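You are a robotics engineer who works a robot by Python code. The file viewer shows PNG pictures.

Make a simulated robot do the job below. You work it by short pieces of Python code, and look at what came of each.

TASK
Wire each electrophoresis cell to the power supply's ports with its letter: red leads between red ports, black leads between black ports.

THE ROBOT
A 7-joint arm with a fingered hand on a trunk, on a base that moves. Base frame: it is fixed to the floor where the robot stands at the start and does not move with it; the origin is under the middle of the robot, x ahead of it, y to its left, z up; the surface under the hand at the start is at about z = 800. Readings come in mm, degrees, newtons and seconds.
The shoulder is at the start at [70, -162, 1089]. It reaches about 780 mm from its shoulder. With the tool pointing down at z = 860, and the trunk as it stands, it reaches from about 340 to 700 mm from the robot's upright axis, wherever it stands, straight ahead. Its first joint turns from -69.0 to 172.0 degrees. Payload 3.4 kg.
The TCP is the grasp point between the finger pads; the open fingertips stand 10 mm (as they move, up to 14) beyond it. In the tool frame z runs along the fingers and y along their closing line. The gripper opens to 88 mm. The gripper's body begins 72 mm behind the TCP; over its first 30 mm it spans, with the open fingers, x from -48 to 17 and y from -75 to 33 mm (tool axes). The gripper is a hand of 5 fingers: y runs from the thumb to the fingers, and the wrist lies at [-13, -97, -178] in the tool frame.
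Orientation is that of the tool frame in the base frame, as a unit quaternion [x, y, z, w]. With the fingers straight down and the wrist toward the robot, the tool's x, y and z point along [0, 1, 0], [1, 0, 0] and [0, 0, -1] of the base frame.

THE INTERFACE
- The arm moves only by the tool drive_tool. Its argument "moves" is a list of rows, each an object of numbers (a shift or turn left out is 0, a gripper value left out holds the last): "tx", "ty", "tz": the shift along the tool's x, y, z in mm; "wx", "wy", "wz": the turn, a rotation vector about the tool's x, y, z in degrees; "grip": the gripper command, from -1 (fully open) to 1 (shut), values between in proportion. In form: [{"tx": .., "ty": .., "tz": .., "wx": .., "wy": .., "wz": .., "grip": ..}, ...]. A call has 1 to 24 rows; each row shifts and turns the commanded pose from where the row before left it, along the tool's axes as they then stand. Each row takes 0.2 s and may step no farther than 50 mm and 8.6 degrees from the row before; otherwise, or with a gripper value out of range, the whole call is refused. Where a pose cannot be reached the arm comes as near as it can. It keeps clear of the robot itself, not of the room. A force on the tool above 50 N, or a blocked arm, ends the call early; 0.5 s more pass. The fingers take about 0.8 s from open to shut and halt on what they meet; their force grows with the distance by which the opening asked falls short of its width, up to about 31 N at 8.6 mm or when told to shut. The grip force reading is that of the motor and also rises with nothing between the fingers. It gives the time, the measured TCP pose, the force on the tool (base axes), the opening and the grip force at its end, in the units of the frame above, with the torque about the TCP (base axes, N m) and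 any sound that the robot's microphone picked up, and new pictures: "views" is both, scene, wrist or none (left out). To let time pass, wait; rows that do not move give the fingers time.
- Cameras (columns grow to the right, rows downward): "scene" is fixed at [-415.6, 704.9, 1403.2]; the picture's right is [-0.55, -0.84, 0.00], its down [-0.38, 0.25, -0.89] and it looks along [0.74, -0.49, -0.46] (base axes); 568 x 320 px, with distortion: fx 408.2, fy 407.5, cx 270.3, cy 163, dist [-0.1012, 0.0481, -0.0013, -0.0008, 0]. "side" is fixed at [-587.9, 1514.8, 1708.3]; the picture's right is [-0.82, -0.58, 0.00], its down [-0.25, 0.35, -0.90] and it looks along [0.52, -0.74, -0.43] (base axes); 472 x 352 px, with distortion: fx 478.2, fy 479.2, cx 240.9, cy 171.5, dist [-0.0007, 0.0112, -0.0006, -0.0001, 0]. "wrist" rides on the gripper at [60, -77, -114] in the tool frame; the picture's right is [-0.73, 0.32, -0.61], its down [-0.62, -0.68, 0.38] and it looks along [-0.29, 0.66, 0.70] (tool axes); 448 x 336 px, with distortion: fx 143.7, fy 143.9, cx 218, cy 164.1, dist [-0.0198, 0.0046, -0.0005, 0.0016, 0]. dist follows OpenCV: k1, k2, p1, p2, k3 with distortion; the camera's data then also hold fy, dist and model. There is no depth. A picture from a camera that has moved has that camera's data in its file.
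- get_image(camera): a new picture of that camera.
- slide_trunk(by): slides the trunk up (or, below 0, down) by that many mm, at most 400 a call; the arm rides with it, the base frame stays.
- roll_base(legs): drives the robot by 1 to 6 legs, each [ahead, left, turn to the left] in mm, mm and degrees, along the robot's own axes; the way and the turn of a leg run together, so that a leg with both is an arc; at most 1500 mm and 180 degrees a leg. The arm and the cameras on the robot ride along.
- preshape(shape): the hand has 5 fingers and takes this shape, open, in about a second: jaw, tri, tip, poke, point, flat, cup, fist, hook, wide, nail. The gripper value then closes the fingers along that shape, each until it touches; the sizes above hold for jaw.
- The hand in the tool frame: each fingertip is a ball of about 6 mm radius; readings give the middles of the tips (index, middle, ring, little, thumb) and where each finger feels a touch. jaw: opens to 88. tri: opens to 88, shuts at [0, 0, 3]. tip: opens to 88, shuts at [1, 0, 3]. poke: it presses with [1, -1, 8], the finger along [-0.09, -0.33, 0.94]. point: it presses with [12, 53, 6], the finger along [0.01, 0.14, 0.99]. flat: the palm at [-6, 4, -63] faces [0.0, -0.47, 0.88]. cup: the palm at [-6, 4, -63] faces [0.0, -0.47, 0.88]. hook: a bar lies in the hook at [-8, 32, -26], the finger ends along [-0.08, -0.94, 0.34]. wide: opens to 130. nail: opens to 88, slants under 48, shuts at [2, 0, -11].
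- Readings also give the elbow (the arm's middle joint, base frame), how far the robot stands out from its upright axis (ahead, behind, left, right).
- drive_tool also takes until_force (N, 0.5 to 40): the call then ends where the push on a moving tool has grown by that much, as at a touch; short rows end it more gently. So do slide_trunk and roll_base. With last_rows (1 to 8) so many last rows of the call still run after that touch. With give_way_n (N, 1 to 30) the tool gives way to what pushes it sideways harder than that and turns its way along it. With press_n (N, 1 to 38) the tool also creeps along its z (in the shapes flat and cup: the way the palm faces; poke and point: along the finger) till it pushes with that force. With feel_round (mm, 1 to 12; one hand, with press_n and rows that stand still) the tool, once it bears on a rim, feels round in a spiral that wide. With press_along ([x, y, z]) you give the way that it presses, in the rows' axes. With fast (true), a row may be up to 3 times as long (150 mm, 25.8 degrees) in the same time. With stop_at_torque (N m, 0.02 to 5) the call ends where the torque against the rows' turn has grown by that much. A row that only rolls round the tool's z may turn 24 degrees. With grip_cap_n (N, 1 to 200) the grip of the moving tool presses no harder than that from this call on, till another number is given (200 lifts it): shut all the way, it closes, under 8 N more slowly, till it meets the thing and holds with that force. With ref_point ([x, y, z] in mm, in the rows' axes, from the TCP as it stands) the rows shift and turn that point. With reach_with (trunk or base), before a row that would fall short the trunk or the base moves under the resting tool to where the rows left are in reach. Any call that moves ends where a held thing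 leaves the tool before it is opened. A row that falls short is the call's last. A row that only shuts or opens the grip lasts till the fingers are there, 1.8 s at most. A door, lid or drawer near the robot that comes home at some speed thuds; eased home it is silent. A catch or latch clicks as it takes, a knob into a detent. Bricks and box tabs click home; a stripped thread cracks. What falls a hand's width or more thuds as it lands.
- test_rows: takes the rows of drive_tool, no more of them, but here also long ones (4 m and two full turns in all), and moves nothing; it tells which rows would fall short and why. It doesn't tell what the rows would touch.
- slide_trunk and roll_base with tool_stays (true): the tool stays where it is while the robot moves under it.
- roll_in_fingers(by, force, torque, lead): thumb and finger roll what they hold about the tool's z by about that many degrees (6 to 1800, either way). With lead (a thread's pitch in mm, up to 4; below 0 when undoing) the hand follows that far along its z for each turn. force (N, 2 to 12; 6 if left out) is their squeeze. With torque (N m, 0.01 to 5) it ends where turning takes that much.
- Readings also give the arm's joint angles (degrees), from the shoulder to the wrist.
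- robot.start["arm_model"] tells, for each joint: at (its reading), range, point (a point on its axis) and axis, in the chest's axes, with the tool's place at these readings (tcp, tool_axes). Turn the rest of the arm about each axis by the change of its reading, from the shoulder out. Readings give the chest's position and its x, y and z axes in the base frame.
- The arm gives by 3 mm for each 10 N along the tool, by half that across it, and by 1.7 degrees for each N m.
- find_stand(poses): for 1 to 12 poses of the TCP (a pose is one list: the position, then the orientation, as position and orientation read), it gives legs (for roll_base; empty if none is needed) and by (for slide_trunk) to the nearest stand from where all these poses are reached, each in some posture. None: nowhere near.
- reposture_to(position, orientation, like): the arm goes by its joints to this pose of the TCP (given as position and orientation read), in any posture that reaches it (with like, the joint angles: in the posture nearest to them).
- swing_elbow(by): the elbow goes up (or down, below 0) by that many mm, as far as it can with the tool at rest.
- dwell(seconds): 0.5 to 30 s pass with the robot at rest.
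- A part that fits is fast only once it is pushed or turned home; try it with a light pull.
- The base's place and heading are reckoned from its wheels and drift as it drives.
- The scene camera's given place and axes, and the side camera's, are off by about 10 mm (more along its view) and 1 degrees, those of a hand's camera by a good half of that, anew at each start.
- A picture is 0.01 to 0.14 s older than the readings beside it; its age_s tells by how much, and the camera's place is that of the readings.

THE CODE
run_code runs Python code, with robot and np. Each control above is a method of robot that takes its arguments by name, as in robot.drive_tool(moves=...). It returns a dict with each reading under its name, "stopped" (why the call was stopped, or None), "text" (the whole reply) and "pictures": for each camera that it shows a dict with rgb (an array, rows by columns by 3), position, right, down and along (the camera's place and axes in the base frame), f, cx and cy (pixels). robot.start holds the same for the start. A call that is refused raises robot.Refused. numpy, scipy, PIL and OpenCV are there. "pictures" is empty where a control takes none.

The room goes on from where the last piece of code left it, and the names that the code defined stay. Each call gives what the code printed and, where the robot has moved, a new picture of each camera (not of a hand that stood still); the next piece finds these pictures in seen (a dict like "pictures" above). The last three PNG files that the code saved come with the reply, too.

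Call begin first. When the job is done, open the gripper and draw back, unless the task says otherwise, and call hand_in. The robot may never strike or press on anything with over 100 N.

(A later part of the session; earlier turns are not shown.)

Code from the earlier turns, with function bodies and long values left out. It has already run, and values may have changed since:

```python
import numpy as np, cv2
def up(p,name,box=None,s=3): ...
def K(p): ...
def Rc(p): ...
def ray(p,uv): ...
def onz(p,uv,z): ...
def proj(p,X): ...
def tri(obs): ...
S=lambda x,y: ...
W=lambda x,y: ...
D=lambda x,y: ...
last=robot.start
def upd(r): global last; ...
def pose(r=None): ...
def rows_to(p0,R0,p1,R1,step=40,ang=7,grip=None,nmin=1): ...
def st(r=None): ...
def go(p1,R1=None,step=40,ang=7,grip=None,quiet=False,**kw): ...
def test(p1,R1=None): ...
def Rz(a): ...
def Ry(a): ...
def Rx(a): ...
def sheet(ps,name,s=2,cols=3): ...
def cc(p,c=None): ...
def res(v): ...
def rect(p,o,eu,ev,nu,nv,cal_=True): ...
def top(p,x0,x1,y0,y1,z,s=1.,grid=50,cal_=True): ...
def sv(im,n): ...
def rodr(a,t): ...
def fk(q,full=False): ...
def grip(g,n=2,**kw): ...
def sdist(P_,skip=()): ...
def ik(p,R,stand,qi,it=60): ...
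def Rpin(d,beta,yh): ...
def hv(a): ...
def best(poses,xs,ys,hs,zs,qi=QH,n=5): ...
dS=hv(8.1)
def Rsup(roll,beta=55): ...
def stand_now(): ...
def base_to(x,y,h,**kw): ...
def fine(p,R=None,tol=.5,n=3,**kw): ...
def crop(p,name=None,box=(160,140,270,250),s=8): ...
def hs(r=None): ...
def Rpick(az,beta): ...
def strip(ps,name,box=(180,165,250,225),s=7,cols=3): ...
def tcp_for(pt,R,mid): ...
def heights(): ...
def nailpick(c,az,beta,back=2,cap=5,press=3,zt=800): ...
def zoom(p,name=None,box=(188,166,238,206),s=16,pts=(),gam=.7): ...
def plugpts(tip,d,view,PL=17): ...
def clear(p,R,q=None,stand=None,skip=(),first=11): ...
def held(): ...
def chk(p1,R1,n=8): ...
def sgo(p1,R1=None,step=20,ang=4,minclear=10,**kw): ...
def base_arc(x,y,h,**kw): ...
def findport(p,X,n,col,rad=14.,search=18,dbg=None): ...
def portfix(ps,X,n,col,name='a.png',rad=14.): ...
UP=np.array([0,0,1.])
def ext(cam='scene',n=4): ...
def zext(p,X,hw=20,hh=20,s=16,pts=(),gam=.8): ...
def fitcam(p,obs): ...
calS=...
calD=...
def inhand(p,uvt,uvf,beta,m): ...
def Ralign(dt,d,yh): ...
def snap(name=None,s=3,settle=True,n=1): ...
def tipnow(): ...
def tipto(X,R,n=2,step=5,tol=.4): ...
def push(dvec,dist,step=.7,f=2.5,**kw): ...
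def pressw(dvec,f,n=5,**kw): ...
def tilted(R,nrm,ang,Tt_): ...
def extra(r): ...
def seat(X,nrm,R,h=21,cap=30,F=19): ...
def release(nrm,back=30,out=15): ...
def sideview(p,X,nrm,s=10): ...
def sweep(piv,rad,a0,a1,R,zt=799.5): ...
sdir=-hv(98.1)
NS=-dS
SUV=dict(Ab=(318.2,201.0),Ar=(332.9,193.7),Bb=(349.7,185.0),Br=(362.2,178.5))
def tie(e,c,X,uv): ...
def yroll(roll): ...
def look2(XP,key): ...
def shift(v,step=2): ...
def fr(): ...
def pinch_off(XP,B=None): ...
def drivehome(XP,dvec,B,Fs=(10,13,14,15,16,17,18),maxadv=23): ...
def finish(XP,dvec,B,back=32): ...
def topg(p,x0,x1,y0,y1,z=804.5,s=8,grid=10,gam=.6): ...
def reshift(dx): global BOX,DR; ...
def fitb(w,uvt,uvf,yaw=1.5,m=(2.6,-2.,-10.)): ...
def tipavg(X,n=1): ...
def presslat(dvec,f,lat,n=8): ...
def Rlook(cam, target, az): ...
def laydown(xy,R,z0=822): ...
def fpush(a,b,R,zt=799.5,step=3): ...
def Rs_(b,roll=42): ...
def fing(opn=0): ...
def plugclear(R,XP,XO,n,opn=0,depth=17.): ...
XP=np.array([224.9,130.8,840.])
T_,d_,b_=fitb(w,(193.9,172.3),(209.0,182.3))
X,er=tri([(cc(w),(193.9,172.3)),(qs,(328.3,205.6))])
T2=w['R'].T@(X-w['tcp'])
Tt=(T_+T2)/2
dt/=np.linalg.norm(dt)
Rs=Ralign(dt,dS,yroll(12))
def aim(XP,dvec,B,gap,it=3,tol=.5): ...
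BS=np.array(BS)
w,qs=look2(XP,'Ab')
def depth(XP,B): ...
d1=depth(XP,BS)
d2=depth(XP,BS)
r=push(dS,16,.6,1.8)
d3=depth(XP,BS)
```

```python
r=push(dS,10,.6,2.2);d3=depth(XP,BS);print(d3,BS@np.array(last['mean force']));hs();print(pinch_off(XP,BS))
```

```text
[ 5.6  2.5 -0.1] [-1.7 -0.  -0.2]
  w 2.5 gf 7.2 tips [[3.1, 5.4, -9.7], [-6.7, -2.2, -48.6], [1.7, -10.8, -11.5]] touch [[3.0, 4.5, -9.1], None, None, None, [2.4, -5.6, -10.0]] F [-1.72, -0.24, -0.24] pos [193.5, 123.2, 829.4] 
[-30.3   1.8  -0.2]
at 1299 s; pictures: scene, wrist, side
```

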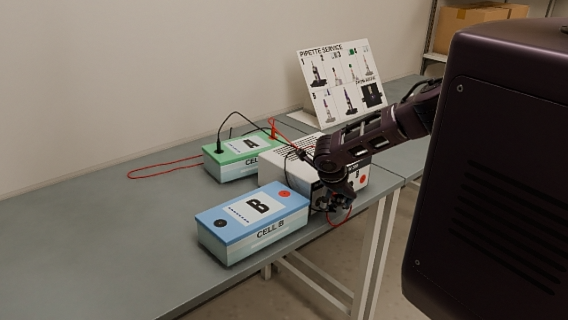

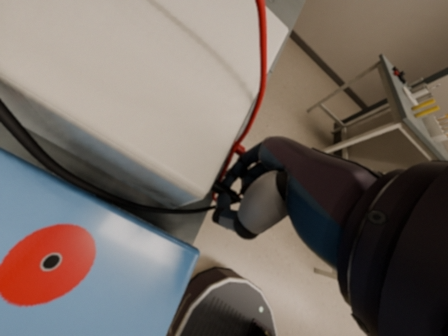

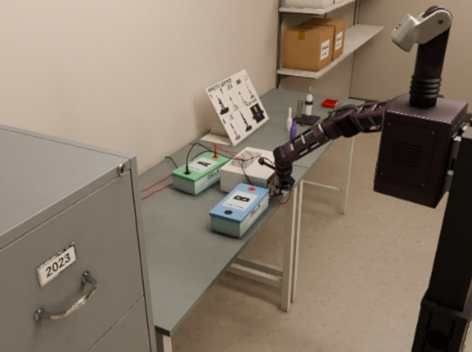

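```python
def tsep():
    t=last.get('touch')
    if not t or t[0] is None or t[4] is None: return 0
    return float(np.linalg.norm(np.array(t[0])-t[4]))
def held(): return tsep()>7
def drivehome(XP,dvec,B,Fs=(10,13,14,15,16,17,18),maxadv=23):
    a0=pinch_off(XP,B)[0]
    for f in Fs:
        r=pressw(dvec,f,5);Fv=(B@np.array(r['mean force'])).round(1);print(f,'pinch',pinch_off(XP,B),'F',Fv,'w',r['width'],'gf',r['gripper_force'],'touch',[r['touch'][i] for i in (0,1,4)] if r.get('touch') else None,extra(r))
        if 'snap' in r['text'].split('chest axes')[-1]: return True
        if not held() or pinch_off(XP,B)[0]-a0>maxadv: return False
        lat=Fv*[0,1,1]
        if np.linalg.norm(lat)>1.5: shift(B.T@(lat*min(.3,1/np.linalg.norm(lat))))
    return False
shift(-sdir*.8)
grip(1,1,grip_cap_n=24);hs()
ok=drivehome(XP,dS,BS,Fs=(6,10,13,14,14,15,16,17,18),maxadv=18);print(ok)
```

```text
w 2.2 gf 10.6 tips [[2.5, 5.4, -9.2], [-6.7, -2.2, -48.6], [1.7, -10.8, -11.5]] touch [[3.0, 6.6, -10.4], None, None, None, [0.8, -6.5, -11.2]] F [-1.49, -0.34, 0.51] pos [193.3, 125.3, 829.4] 
6 pinch [-29.5   0.2  -0. ] F [-3.3  0.2  0.1] w 2.4 gf 24.4 touch [[3.3, 5.6, -9.4], None, [0.1, -6.3, -11.8]] []
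10 pinch [-28.5   1.1  -1.1] F [-7.1  0.6 -0.4] w 2.0 gf 23.7 touch [[3.2, 6.6, -9.4], None, [-0.2, -4.3, -11.7]] []
13 pinch [-27.5   1.5  -1.2] F [-10.8   1.3  -0.4] w 1.9 gf 23.7 touch [[3.3, 5.8, -9.5], None, [-0.4, -5.3, -11.8]] []
14 pinch [-26.2   1.1  -1.3] F [-12.6   2.4  -0.7] w 1.9 gf 24.4 touch [[2.8, 5.7, -10.5], None, [-0.7, -5.0, -12.0]] []
14 pinch [-25.4   2.4  -1.7] F [-12.7   1.3  -0.6] w 1.8 gf 23.9 touch [[2.4, 5.8, -9.7], None, [-1.4, -5.2, -11.9]] []
15 pinch [-25.    2.7  -1.6] F [-13.8   1.3  -0.6] w 1.8 gf 24.2 touch [[3.4, 5.6, -9.5], None, [-2.1, -3.6, -12.2]] []
16 pinch [-24.5   2.   -1.5] F [-14.4   1.9  -0.2] w 1.8 gf 24.5 touch [[2.2, 6.0, -10.6], None, [-1.8, -3.9, -13.3]] []
17 pinch [-24.2   1.4  -1.2] F [-16.    1.2   0.7] w 1.8 gf 23.7 touch [[3.1, 5.6, -10.3], None, [-3.5, -4.0, -12.5]] []
18 pinch [-23.8   1.3  -1.3] F [-16.9   1.5   0.5] w 1.8 gf 23.9 touch [[3.2, 6.4, -10.8], None, [-3.0, -3.8, -12.8]] []
False
at 1312 s; pictures: scene, wrist, side
```

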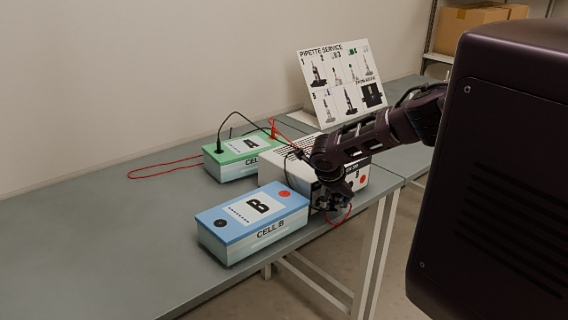

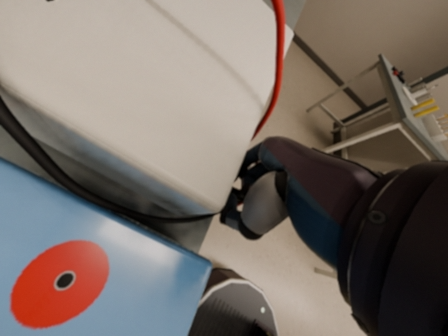

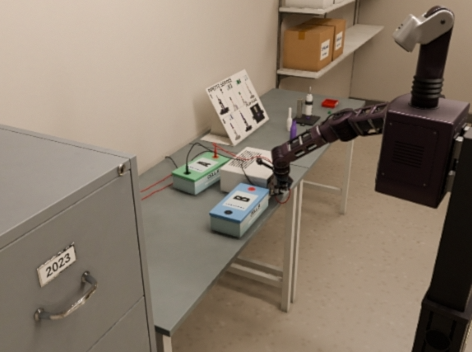

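```python
print(last['text'][:900])
p,R=pose();print('tool axes in BS',(BS@R).round(2), 'beta hand',np.degrees(np.arctan2((R.T@dS)[0],(R.T@dS)[2])))
shift(NS*5,1);upd(robot.dwell(seconds=.6));print(pinch_off(XP,BS),BS@np.array(last['mean force']));hs()
p,R=pose();print('beta hand',np.degrees(np.arctan2((R.T@dS)[0],(R.T@dS)[2])))
w=snap(n=3);e=ext(n=4);s_=ext('side',4)
sv(np.hstack([zoom(w,s=10,box=(180,140,260,220)),zoom(e,s=16,box=(300,175,350,225))]),'a.png')
```

```text
clock: 1312.3
position: [201.8, 123.2, 828.8]
orientation: [0.991, 0.052, 0.063, -0.108]
force: [-16.7, -3.1, 0.2]
wrist_torque: [0.04, -0.19, -0.11]
width: 1.8
gripper_force: 24.0
shape: nail
fingertips: [[3.0, 6.4, -9.5], [-6.7, -2.2, -48.6], [-21.2, -4.5, -54.7], [-32.2, -4.7, -59.6], [-4.3, -7.5, -13.9]]
touch: [[3.1, 5.5, -9.6], -, -, -, [-3.1, -4.1, -12.5]]
joint angles: [67.4, 24.5, -111.9, 42.6, 67.3, -57.2, 124.0]
elbow: [-51.7, 135.8, 1169.8]
joints allow a turn about the tool's z of: [10.0, -110.0]
trunk travel left (down, up): [-777.0, 163.0]
robot x, y, heading: [-382.9, 400.6, 0.1]
stands out: [638.0, 261.0, 261.0, 336.0]
chest position: [-389.9, 398.0, 1291.3]
chest axes: [[1.0, 0.0003, 0.0024], [-0.0003, 1.0, 0.0021], [-0.0024, -0.0021, 1.0]]
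tool axes in BS [[ 1.  -0.   0.1]
 [ 0.1  1.  -0.2]
 [ 0.1 -0.2 -1. ]] beta hand 81.74626403322847
[-23.7   3.1  -0. ] [-8.4  1.3  0.1]
  w 1.7 gf 24.4 tips [[3.4, 7.5, -8.8], [-6.7, -2.2, -48.6], [-2.5, -7.5, -14.5]] touch [[3.4, 6.0, -9.6], None, None, None, [-2.2, -4.4, -13.1]] F [-8.09, -2.5, 0.09] pos [200.2, 122.8, 829.6] 
beta hand 81.75882067292034
at 1315 s; pictures: scene, wrist, side, a.png
```

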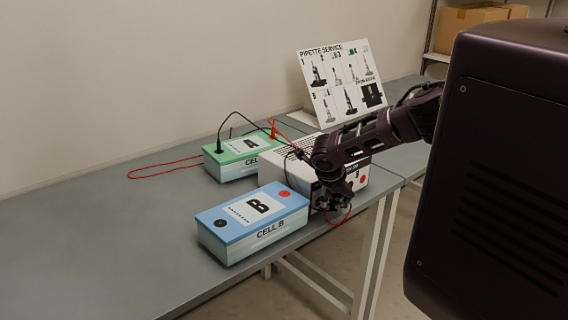

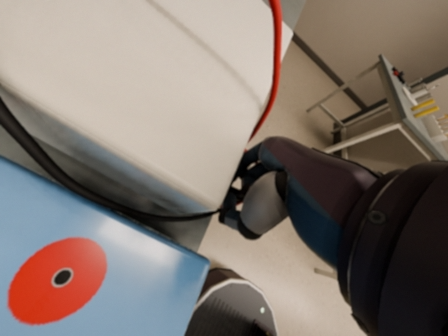

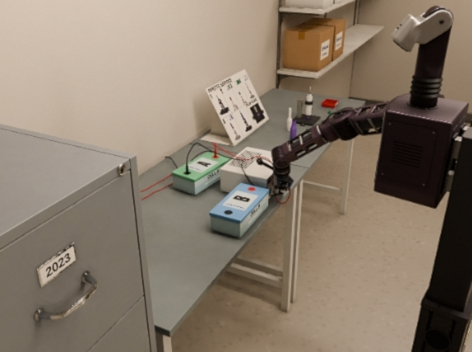

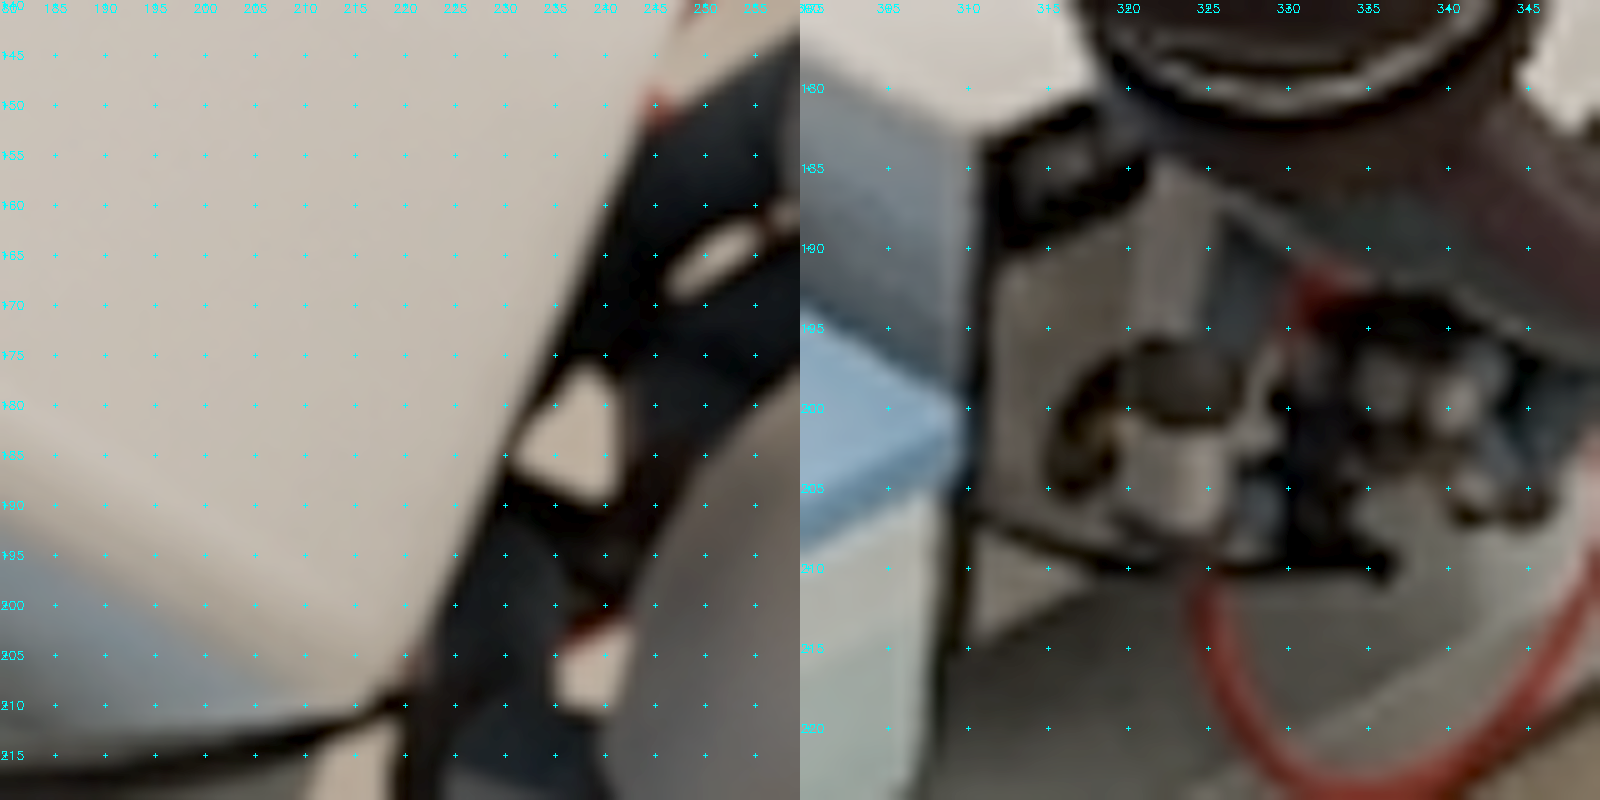

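```python
for i in range(3):
    shift(NS*2,1);upd(robot.dwell(seconds=.6));print(pinch_off(XP,BS),BS@np.array(last['mean force']));hs()
    if (BS@np.array(last['mean force']))[0]>-2.5: break
w=snap(n=3);e=ext(n=4);s_=ext('side',4)
qd=cc(s_,calD)
sv(np.hstack([zoom(w,s=10,box=(180,140,260,220),gam=.45),zoom(e,s=16,box=(300,175,350,225),gam=.55)]),'a.png')
```

```text
[-24.9   0.8   0.6] [-5.7  1.4 -1.2]
  w 1.8 gf 23.9 tips [[3.4, 7.5, -8.8], [-6.7, -2.2, -48.6], [-2.6, -8.1, -14.5]] touch [[2.7, 6.1, -10.0], None, None, None, [-2.1, -3.7, -11.6]] F [-5.44, -2.19, -1.19] pos [198.7, 124.9, 830.2] 
[-25.4   0.6   0.4] [-3.9  1.4 -0.1]
  w 2.1 gf 23.7 tips [[3.4, 7.5, -8.8], [-6.7, -2.2, -48.6], [-2.0, -8.0, -14.1]] touch [[2.6, 5.9, -10.6], None, None, None, [-1.2, -3.9, -11.7]] F [-3.63, -1.97, -0.06] pos [198.2, 125.1, 830.0] 
[-25.4   0.2  -0.3] [-0.8 -1.   0.7]
  w 2.6 gf 10.6 tips [[3.1, 5.7, -8.8], [-7.0, -1.0, -49.8], [-1.0, -9.7, -13.1]] touch [[3.5, 5.1, -9.2], None, None, None, [-0.8, -6.0, -11.6]] F [-0.97, 0.91, 0.73] pos [198.1, 125.4, 829.3]
at 1319 s; pictures: scene, wrist, side, a.png
```

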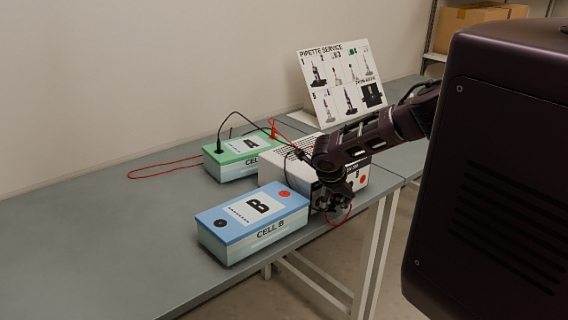

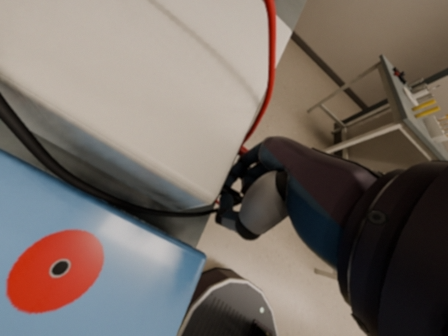

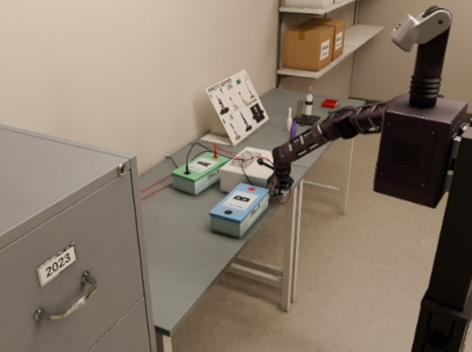

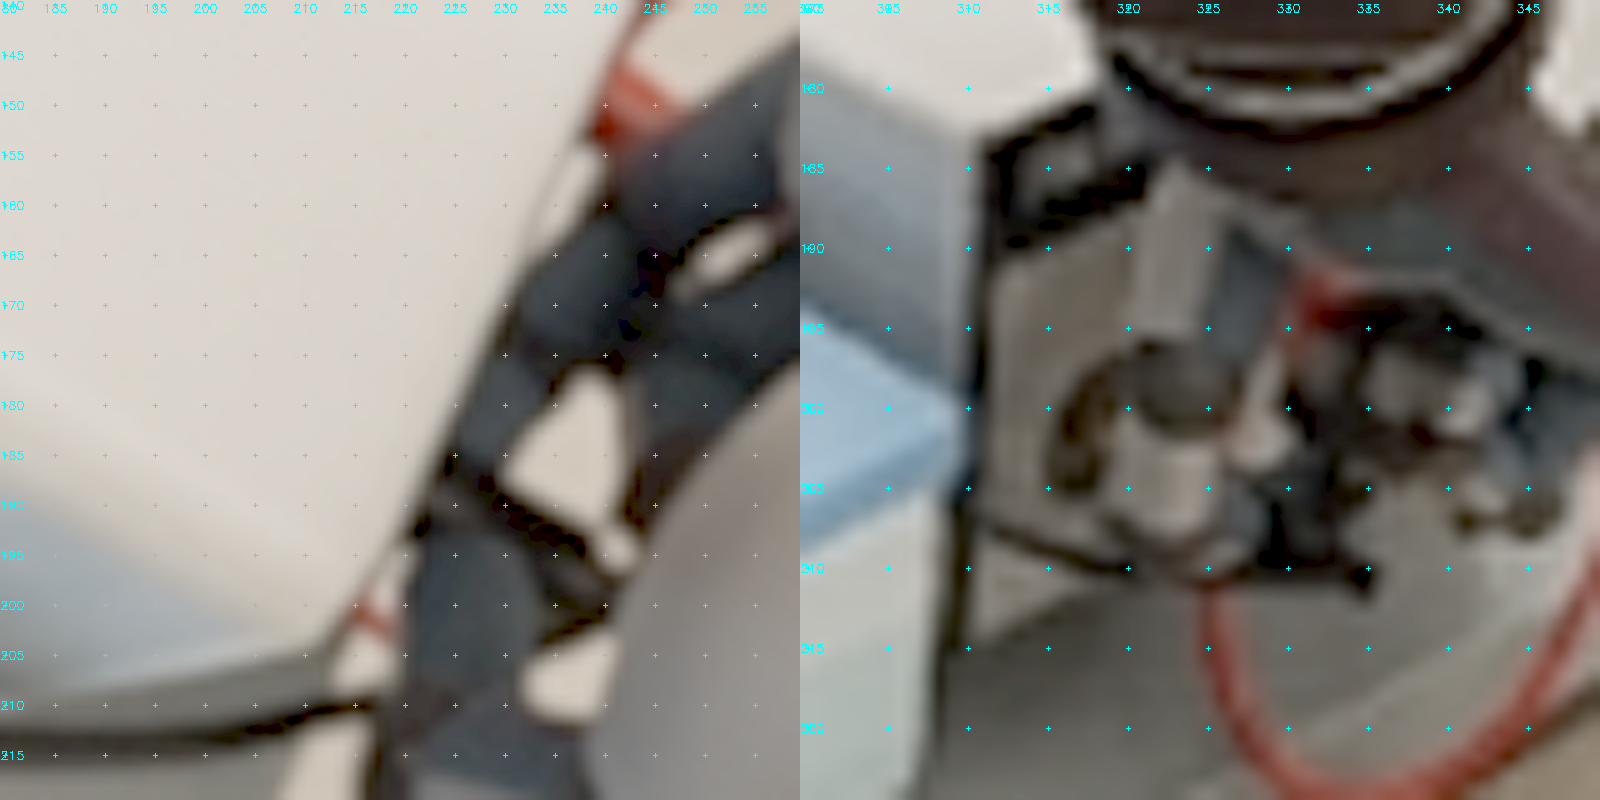

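```python
qs=tie(e,calS,XP,SUV['Ab'])
ax=[XP+NS*t for t in (0,10,20,30,40,50,60)]
sv(np.hstack([zoom(w,s=18,box=(210,175,255,215),gam=.4,pts=proj(cc(w),ax)),zoom(e,s=24,box=(312,190,342,220),gam=.5,pts=proj(qs,ax))]),'a.png')
print(proj(cc(w),ax),proj(qs,ax))
X,er=tri([(cc(w),(241,199.5)),(qs,(335.3,210.6))]);print(BS@(X-XP),er)
```

```text
[[202.3 178. ]
 [211.2 183.6]
 [219.7 188.9]
 [228.  194.2]
 [236.1 199.3]
 [244.  204.2]
 [251.6 209. ]] [[318.2 201. ]
 [321.1 202.7]
 [324.1 204.5]
 [327.  206.2]
 [330.1 208. ]
 [333.1 209.8]
 [336.2 211.6]]
[-49.9   7.   -6.8] [1.7 1.7]
at 1319 s; pictures: a.png
```

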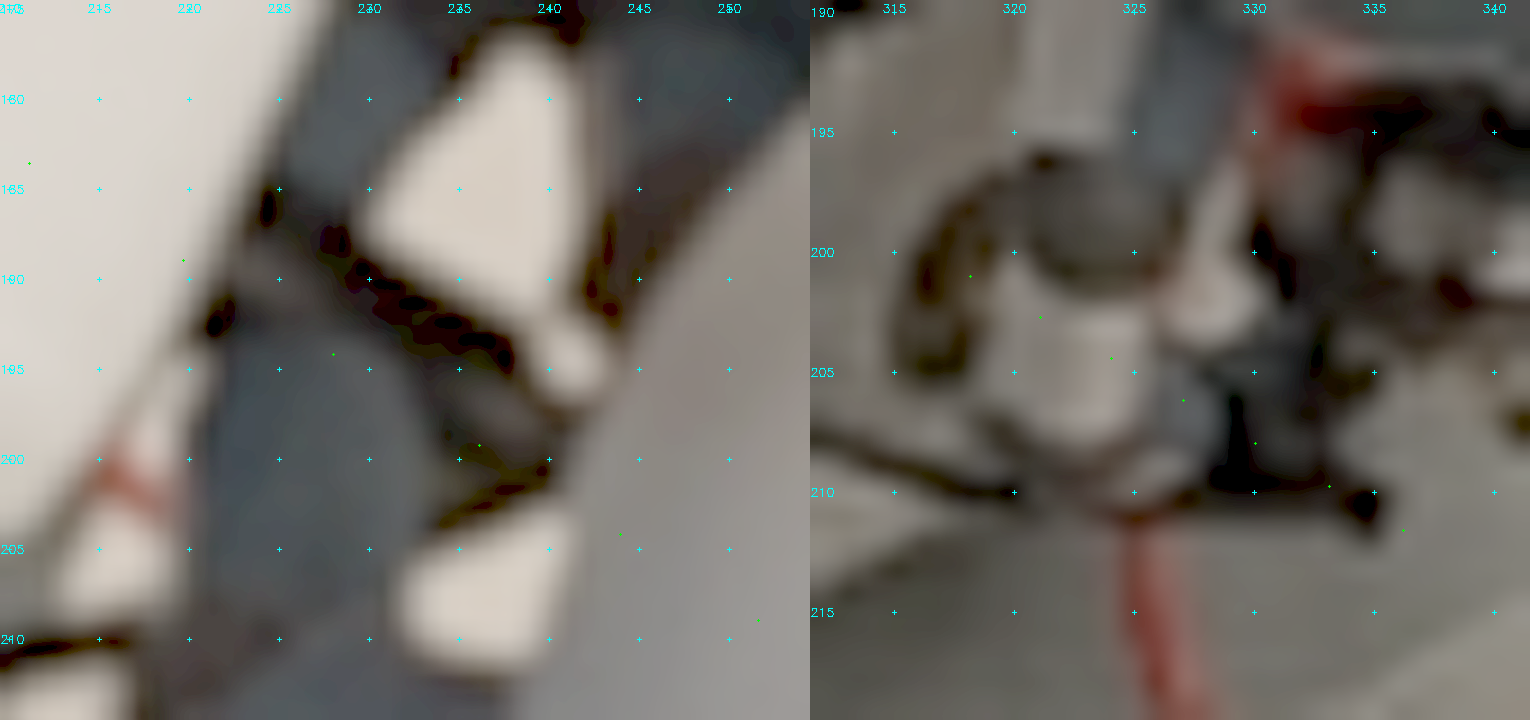

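```python
r=presslat(dS,3,-sdir*3.5+UP*1.0);print(pinch_off(XP,BS),BS@np.array(r['mean force']));hs()
def drivehome2(XP,dvec,B,Fs=(8,11,13,14,15),maxadv=18,gain=0):
    a0=pinch_off(XP,B)[0]
    for f in Fs:
        r=pressw(dvec,f,5);Fv=(B@np.array(r['mean force'])).round(1);print(f,'pinch',pinch_off(XP,B),'F',Fv,'w',r['width'],'gf',r['gripper_force'],'tips',r['fingertips'][0],r['fingertips'][4],extra(r))
        if 'snap' in r['text'].split('chest axes')[-1]: return True
        if not held() or pinch_off(XP,B)[0]-a0>maxadv: return False
    return False
ok=drivehome2(XP,dS,BS,Fs=(8,11,13,14));print(ok)
```

```text
[-27.   -1.4  -1.6] [-3.5  1.4 -0.5]
  w 1.8 gf 23.9 tips [[4.1, 7.2, -8.8], [-7.0, -1.9, -49.7], [-0.8, -7.9, -13.0]] touch [[2.9, 6.7, -9.2], None, None, None, [-1.1, -4.8, -11.9]] F [-3.23, -1.86, -0.5] pos [196.3, 126.8, 828.0] 
8 pinch [-25.1  -2.1  -0.4] F [-5.7  1.5 -0.3] w 1.5 gf 23.9 tips [4.1, 7.2, -8.8] [-1.2, -8.5, -13.8] []
11 pinch [-24.1  -1.7  -1.6] F [-8.4  1.  -0.6] w 1.5 gf 23.9 tips [4.1, 7.2, -8.8] [-2.6, -7.4, -13.9] []
13 pinch [-23.1  -1.5  -1.5] F [-11.1   0.6  -1.1] w 1.4 gf 24.6 tips [4.1, 7.2, -8.8] [-2.1, -6.8, -14.9] []
14 pinch [-20.6  -4.3  -2.8] F [-11.7  -1.5  -3.3] w 0.1 gf 23.9 tips [2.6, 3.3, -9.3] [-1.5, -3.7, -14.2] []
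False
at 1326 s; pictures: scene, wrist, side
```

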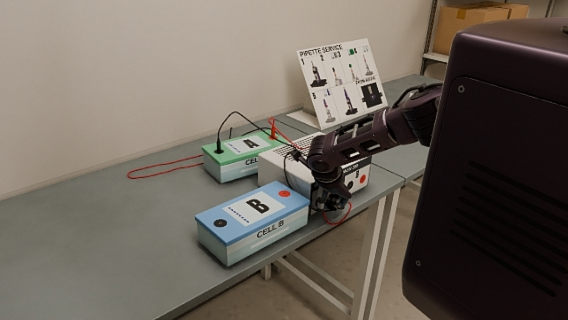

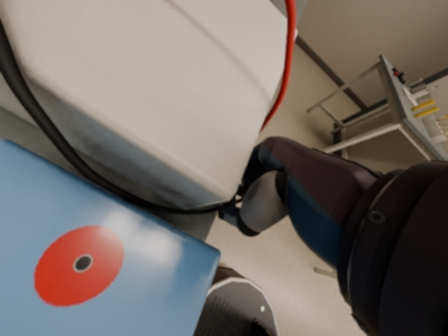

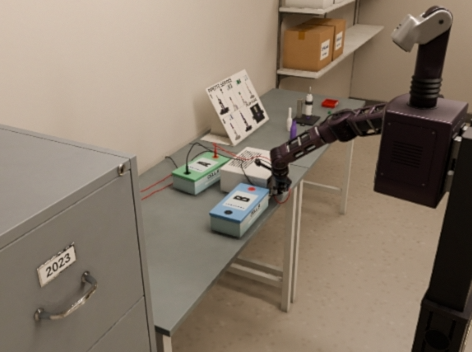

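```python
hs();print(last['wrist_torque'])
w=snap(n=3);e=ext(n=4);s_=ext('side',4);hs();print(last['wrist_torque'])
sv(np.hstack([zoom(w,s=16,box=(210,170,260,220),gam=.4,pts=proj(cc(w),ax)),zoom(e,s=20,box=(305,185,345,225),gam=.5,pts=proj(qs,ax))]),'a.png')
```

```text
w 0.1 gf 23.9 tips [[2.6, 3.3, -9.3], [-7.6, -2.1, -50.0], [-1.5, -3.7, -14.2]] touch [[2.9, 3.7, -10.2], [-9.9, 8.9, -23.3], None, None, [0.1, -1.1, -14.4]] F [-11.76, -0.17, -3.31] pos [202.2, 130.5, 826.8] 
[-0.02, 0.01, -0.07]
  w 0.1 gf 24.5 tips [[2.6, 3.3, -9.3], [-7.6, -2.1, -50.0], [-1.5, -3.7, -14.2]] touch [[3.1, 3.4, -9.9], [-10.0, 9.0, -24.3], None, None, [-0.7, -0.4, -13.3]] F [-10.71, 2.03, -6.19] pos [202.2, 130.5, 826.7] 
[-0.02, 0.0, -0.05]
at 1327 s; pictures: scene, wrist, side, a.png
```

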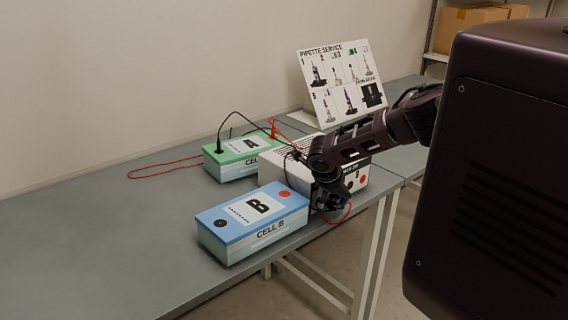

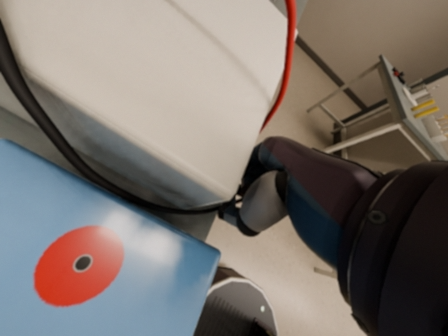

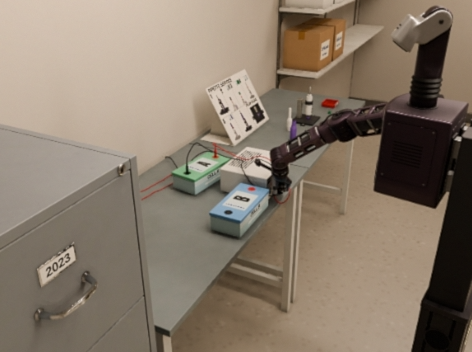

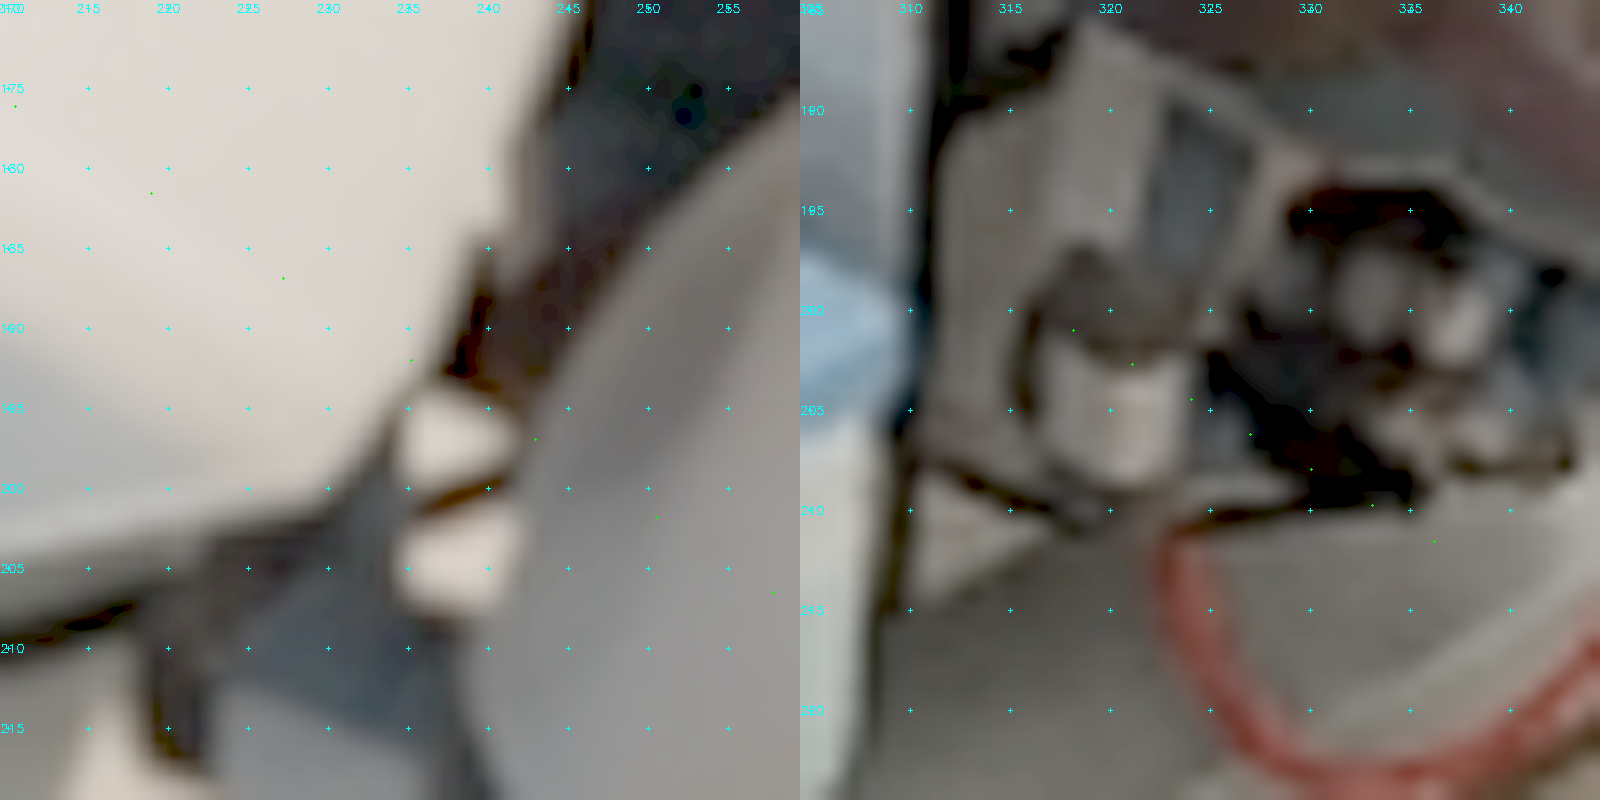

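```python
for i in range(8):
    F=BS@np.array(last['mean force'] if 'mean force' in last else last['force'])
    if np.linalg.norm(F)<1.5: break
    shift(BS.T@(F/np.linalg.norm(F)*min(1.8,np.linalg.norm(F)*.4)),1);upd(robot.dwell(seconds=.6));print(pinch_off(XP,BS),(BS@np.array(last['mean force'])).round(1),last['touch'],last['width'],extra(last))
hs()
w=snap(n=3);e=ext(n=4)
sv(np.hstack([zoom(w,s=16,box=(210,170,260,220),gam=.4,pts=proj(cc(w),ax)),zoom(e,s=20,box=(305,185,345,225),gam=.5,pts=proj(qs,ax))]),'a.png')
```

```text
[-19.   -5.6  -4.2] [-8.4 -2.5 -6.1] [[2.5, 4.6, -9.6], [-10.0, 9.4, -23.9], None, None, [0.2, -1.2, -12.5]] 0.1 []
[-20.   -6.1  -6.2] [-4.5 -2.1 -6.4] [[2.9, 1.9, -10.2], [-8.6, 6.5, -24.8], None, None, [1.0, -1.1, -10.6]] 0.1 []
[-21.2  -6.1  -6.5] [-1.8 -1.8 -4.8] [[2.5, 1.0, -10.1], [-9.2, 7.5, -24.8], None, None, [1.1, -0.9, -11.3]] 0.1 []
[-21.1  -5.9  -6.9] [-0.8 -3.1 -4. ] [[1.6, 1.2, -9.7], [-9.6, 6.7, -25.1], None, None, [0.4, -0.9, -10.9]] 0.1 []
[-21.1  -5.6  -8.2] [ 0.1 -2.  -2. ] [[2.3, 0.9, -8.9], [-7.8, 6.8, -24.6], None, None, [0.7, -1.2, -10.2]] 0.1 []
[-20.6  -7.   -7.2] [ 0.1 -0.6 -0.7] [None, [-8.8, 7.3, -25.2], None, None, [0.8, -0.7, -10.0]] 0.1 []
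  w 0.1 gf 17.0 tips [[4.1, -1.2, -10.2], [-7.4, -0.7, -50.7], [-0.5, -2.6, -12.0]] touch [None, [-8.8, 7.3, -25.2], None, None, [0.8, -0.7, -10.0]] F [0.03, 0.58, -0.73] pos [201.8, 133.2, 822.4]
at 1335 s; pictures: scene, wrist, side, a.png
```

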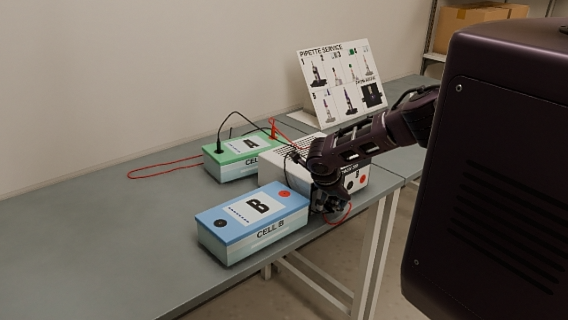

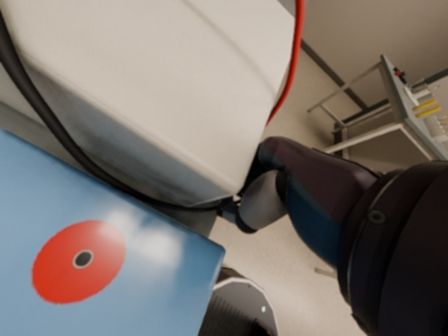

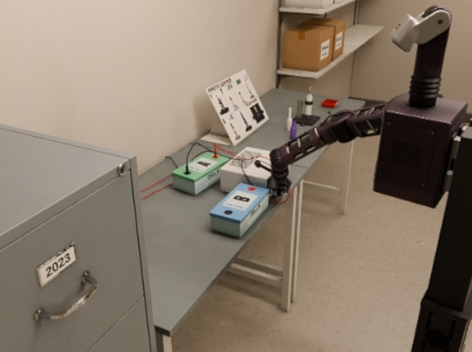

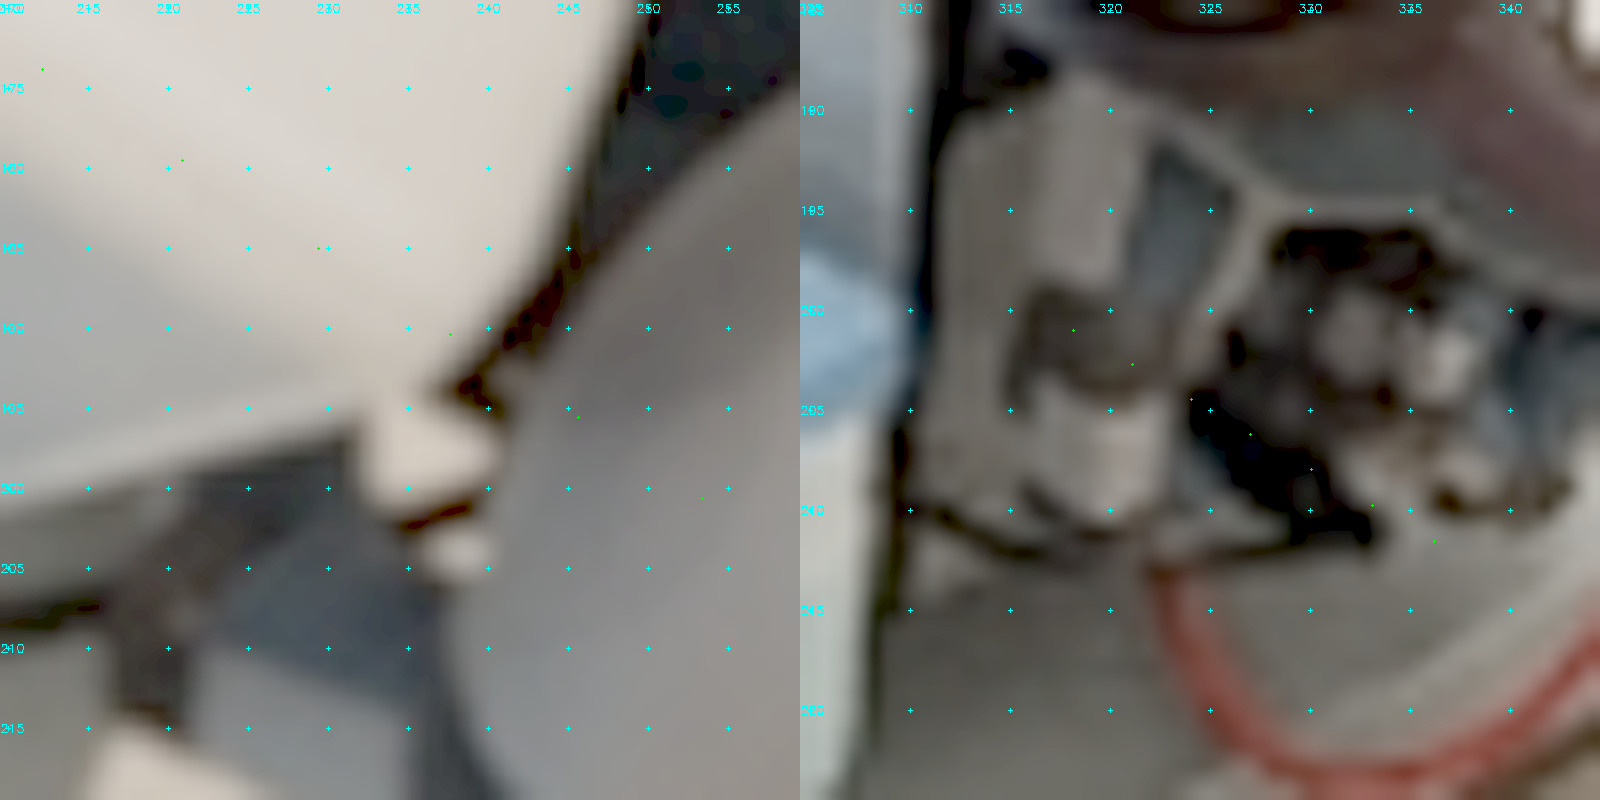

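```python
R=pose()[1]
def row(v,**kw):
    t=R.T@(BS.T@np.array(v,float));return dict(tx=float(t[0]),ty=float(t[1]),tz=float(t[2]),**kw)
upd(robot.drive_tool(moves=[row([0,.5,.5],grip=.8),row([0,1,1],grip=.68),row([0,1.5,1.5],grip=.58),row([0,1.5,1.5],grip=.5),row([-1,1.5,1.5]),row([-1,1,1.5])]))
upd(robot.dwell(seconds=.6));print(pinch_off(XP,BS),(BS@np.array(last['mean force'])).round(1),extra(last));hs()
w=snap(n=3);e=ext(n=4)
sv(np.hstack([zoom(w,s=16,box=(210,170,260,220),gam=.4,pts=proj(cc(w),ax)),zoom(e,s=20,box=(305,185,345,225),gam=.5,pts=proj(qs,ax))]),'a.png')
```

```text
[-23.3   0.5   0.7] [ 0.3 -0.3  0.3] []
  w 21.7 gf 0.1 tips [[2.5, 16.7, -9.3], [-6.7, -3.1, -39.2], [1.2, -17.7, -11.9]] touch None F [0.22, 0.3, 0.28] pos [200.2, 125.4, 830.3]
at 1338 s; pictures: scene, wrist, side, a.png
```

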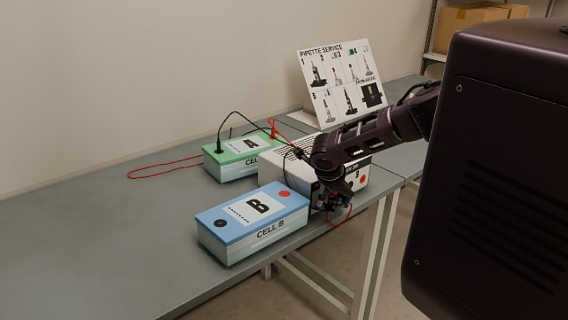

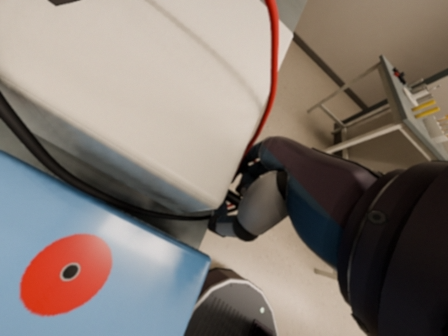

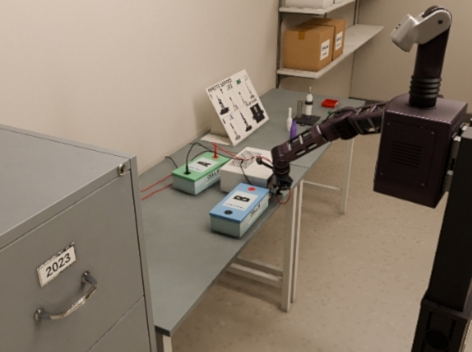

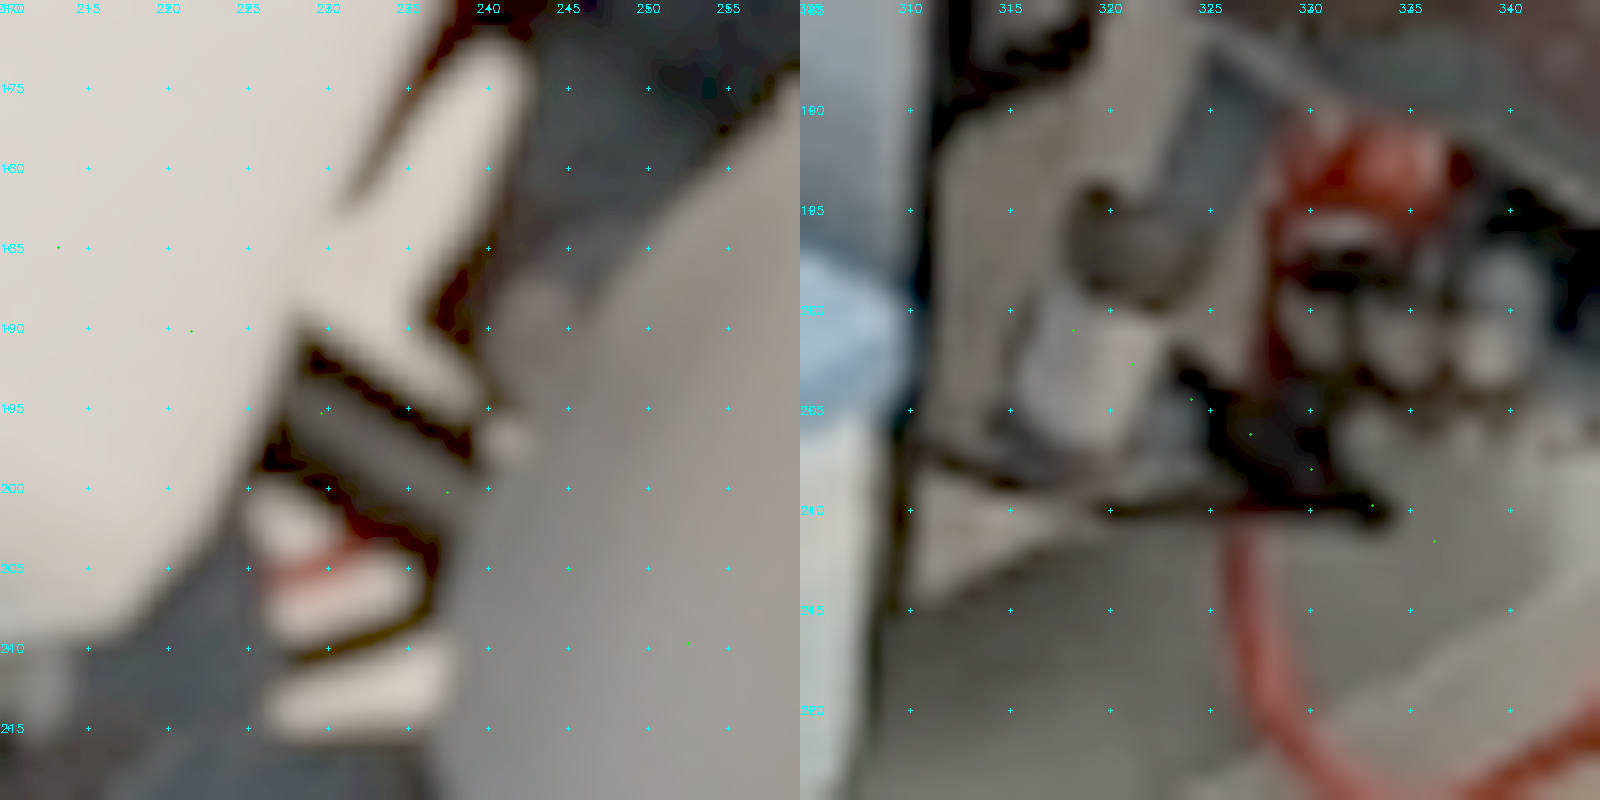

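```python
R=pose()[1];zz=R[:,2]-dS*(R[:,2]@dS);zz/=np.linalg.norm(zz)
shift(-zz*20,3);hs()
shift(NS*45,5);hs()
grip(1,5,grip_cap_n=6);hs()
w=snap(n=3);e=ext(n=4)
sv(np.hstack([zoom(w,s=12,box=(170,160,240,230),gam=.5,pts=proj(cc(w),ax)),zoom(e,s=21,box=(305,185,345,225),gam=.5,pts=proj(qs,ax))]),'a.png')
print(proj(cc(w),ax))
```

```text
w 21.7 gf 0.0 tips [[2.5, 16.7, -9.3], [-6.7, -3.1, -39.2], [1.2, -17.7, -11.9]] touch None F [0.0, -0.1, 0.3] pos [201.9, 122.5, 848.4] 
  w 21.7 gf 0.1 tips [[2.5, 16.7, -9.3], [-6.7, -3.1, -39.2], [1.2, -17.7, -11.9]] touch None F [0.1, 0.3, 0.2] pos [156.3, 114.3, 849.6] 
  w 0.0 gf 5.5 tips [[4.1, 1.9, -11.0], [-7.9, -2.7, -45.9], [2.1, -5.8, -11.8]] touch None F [0.07, 0.01, -0.02] pos [156.6, 114.6, 849.5] 
[[158.7 164.7]
 [167.5 170.1]
 [176.2 175.3]
 [184.6 180.4]
 [192.8 185.4]
 [200.8 190.3]
 [208.6 195. ]]
at 1345 s; pictures: scene, wrist, side, a.png
```

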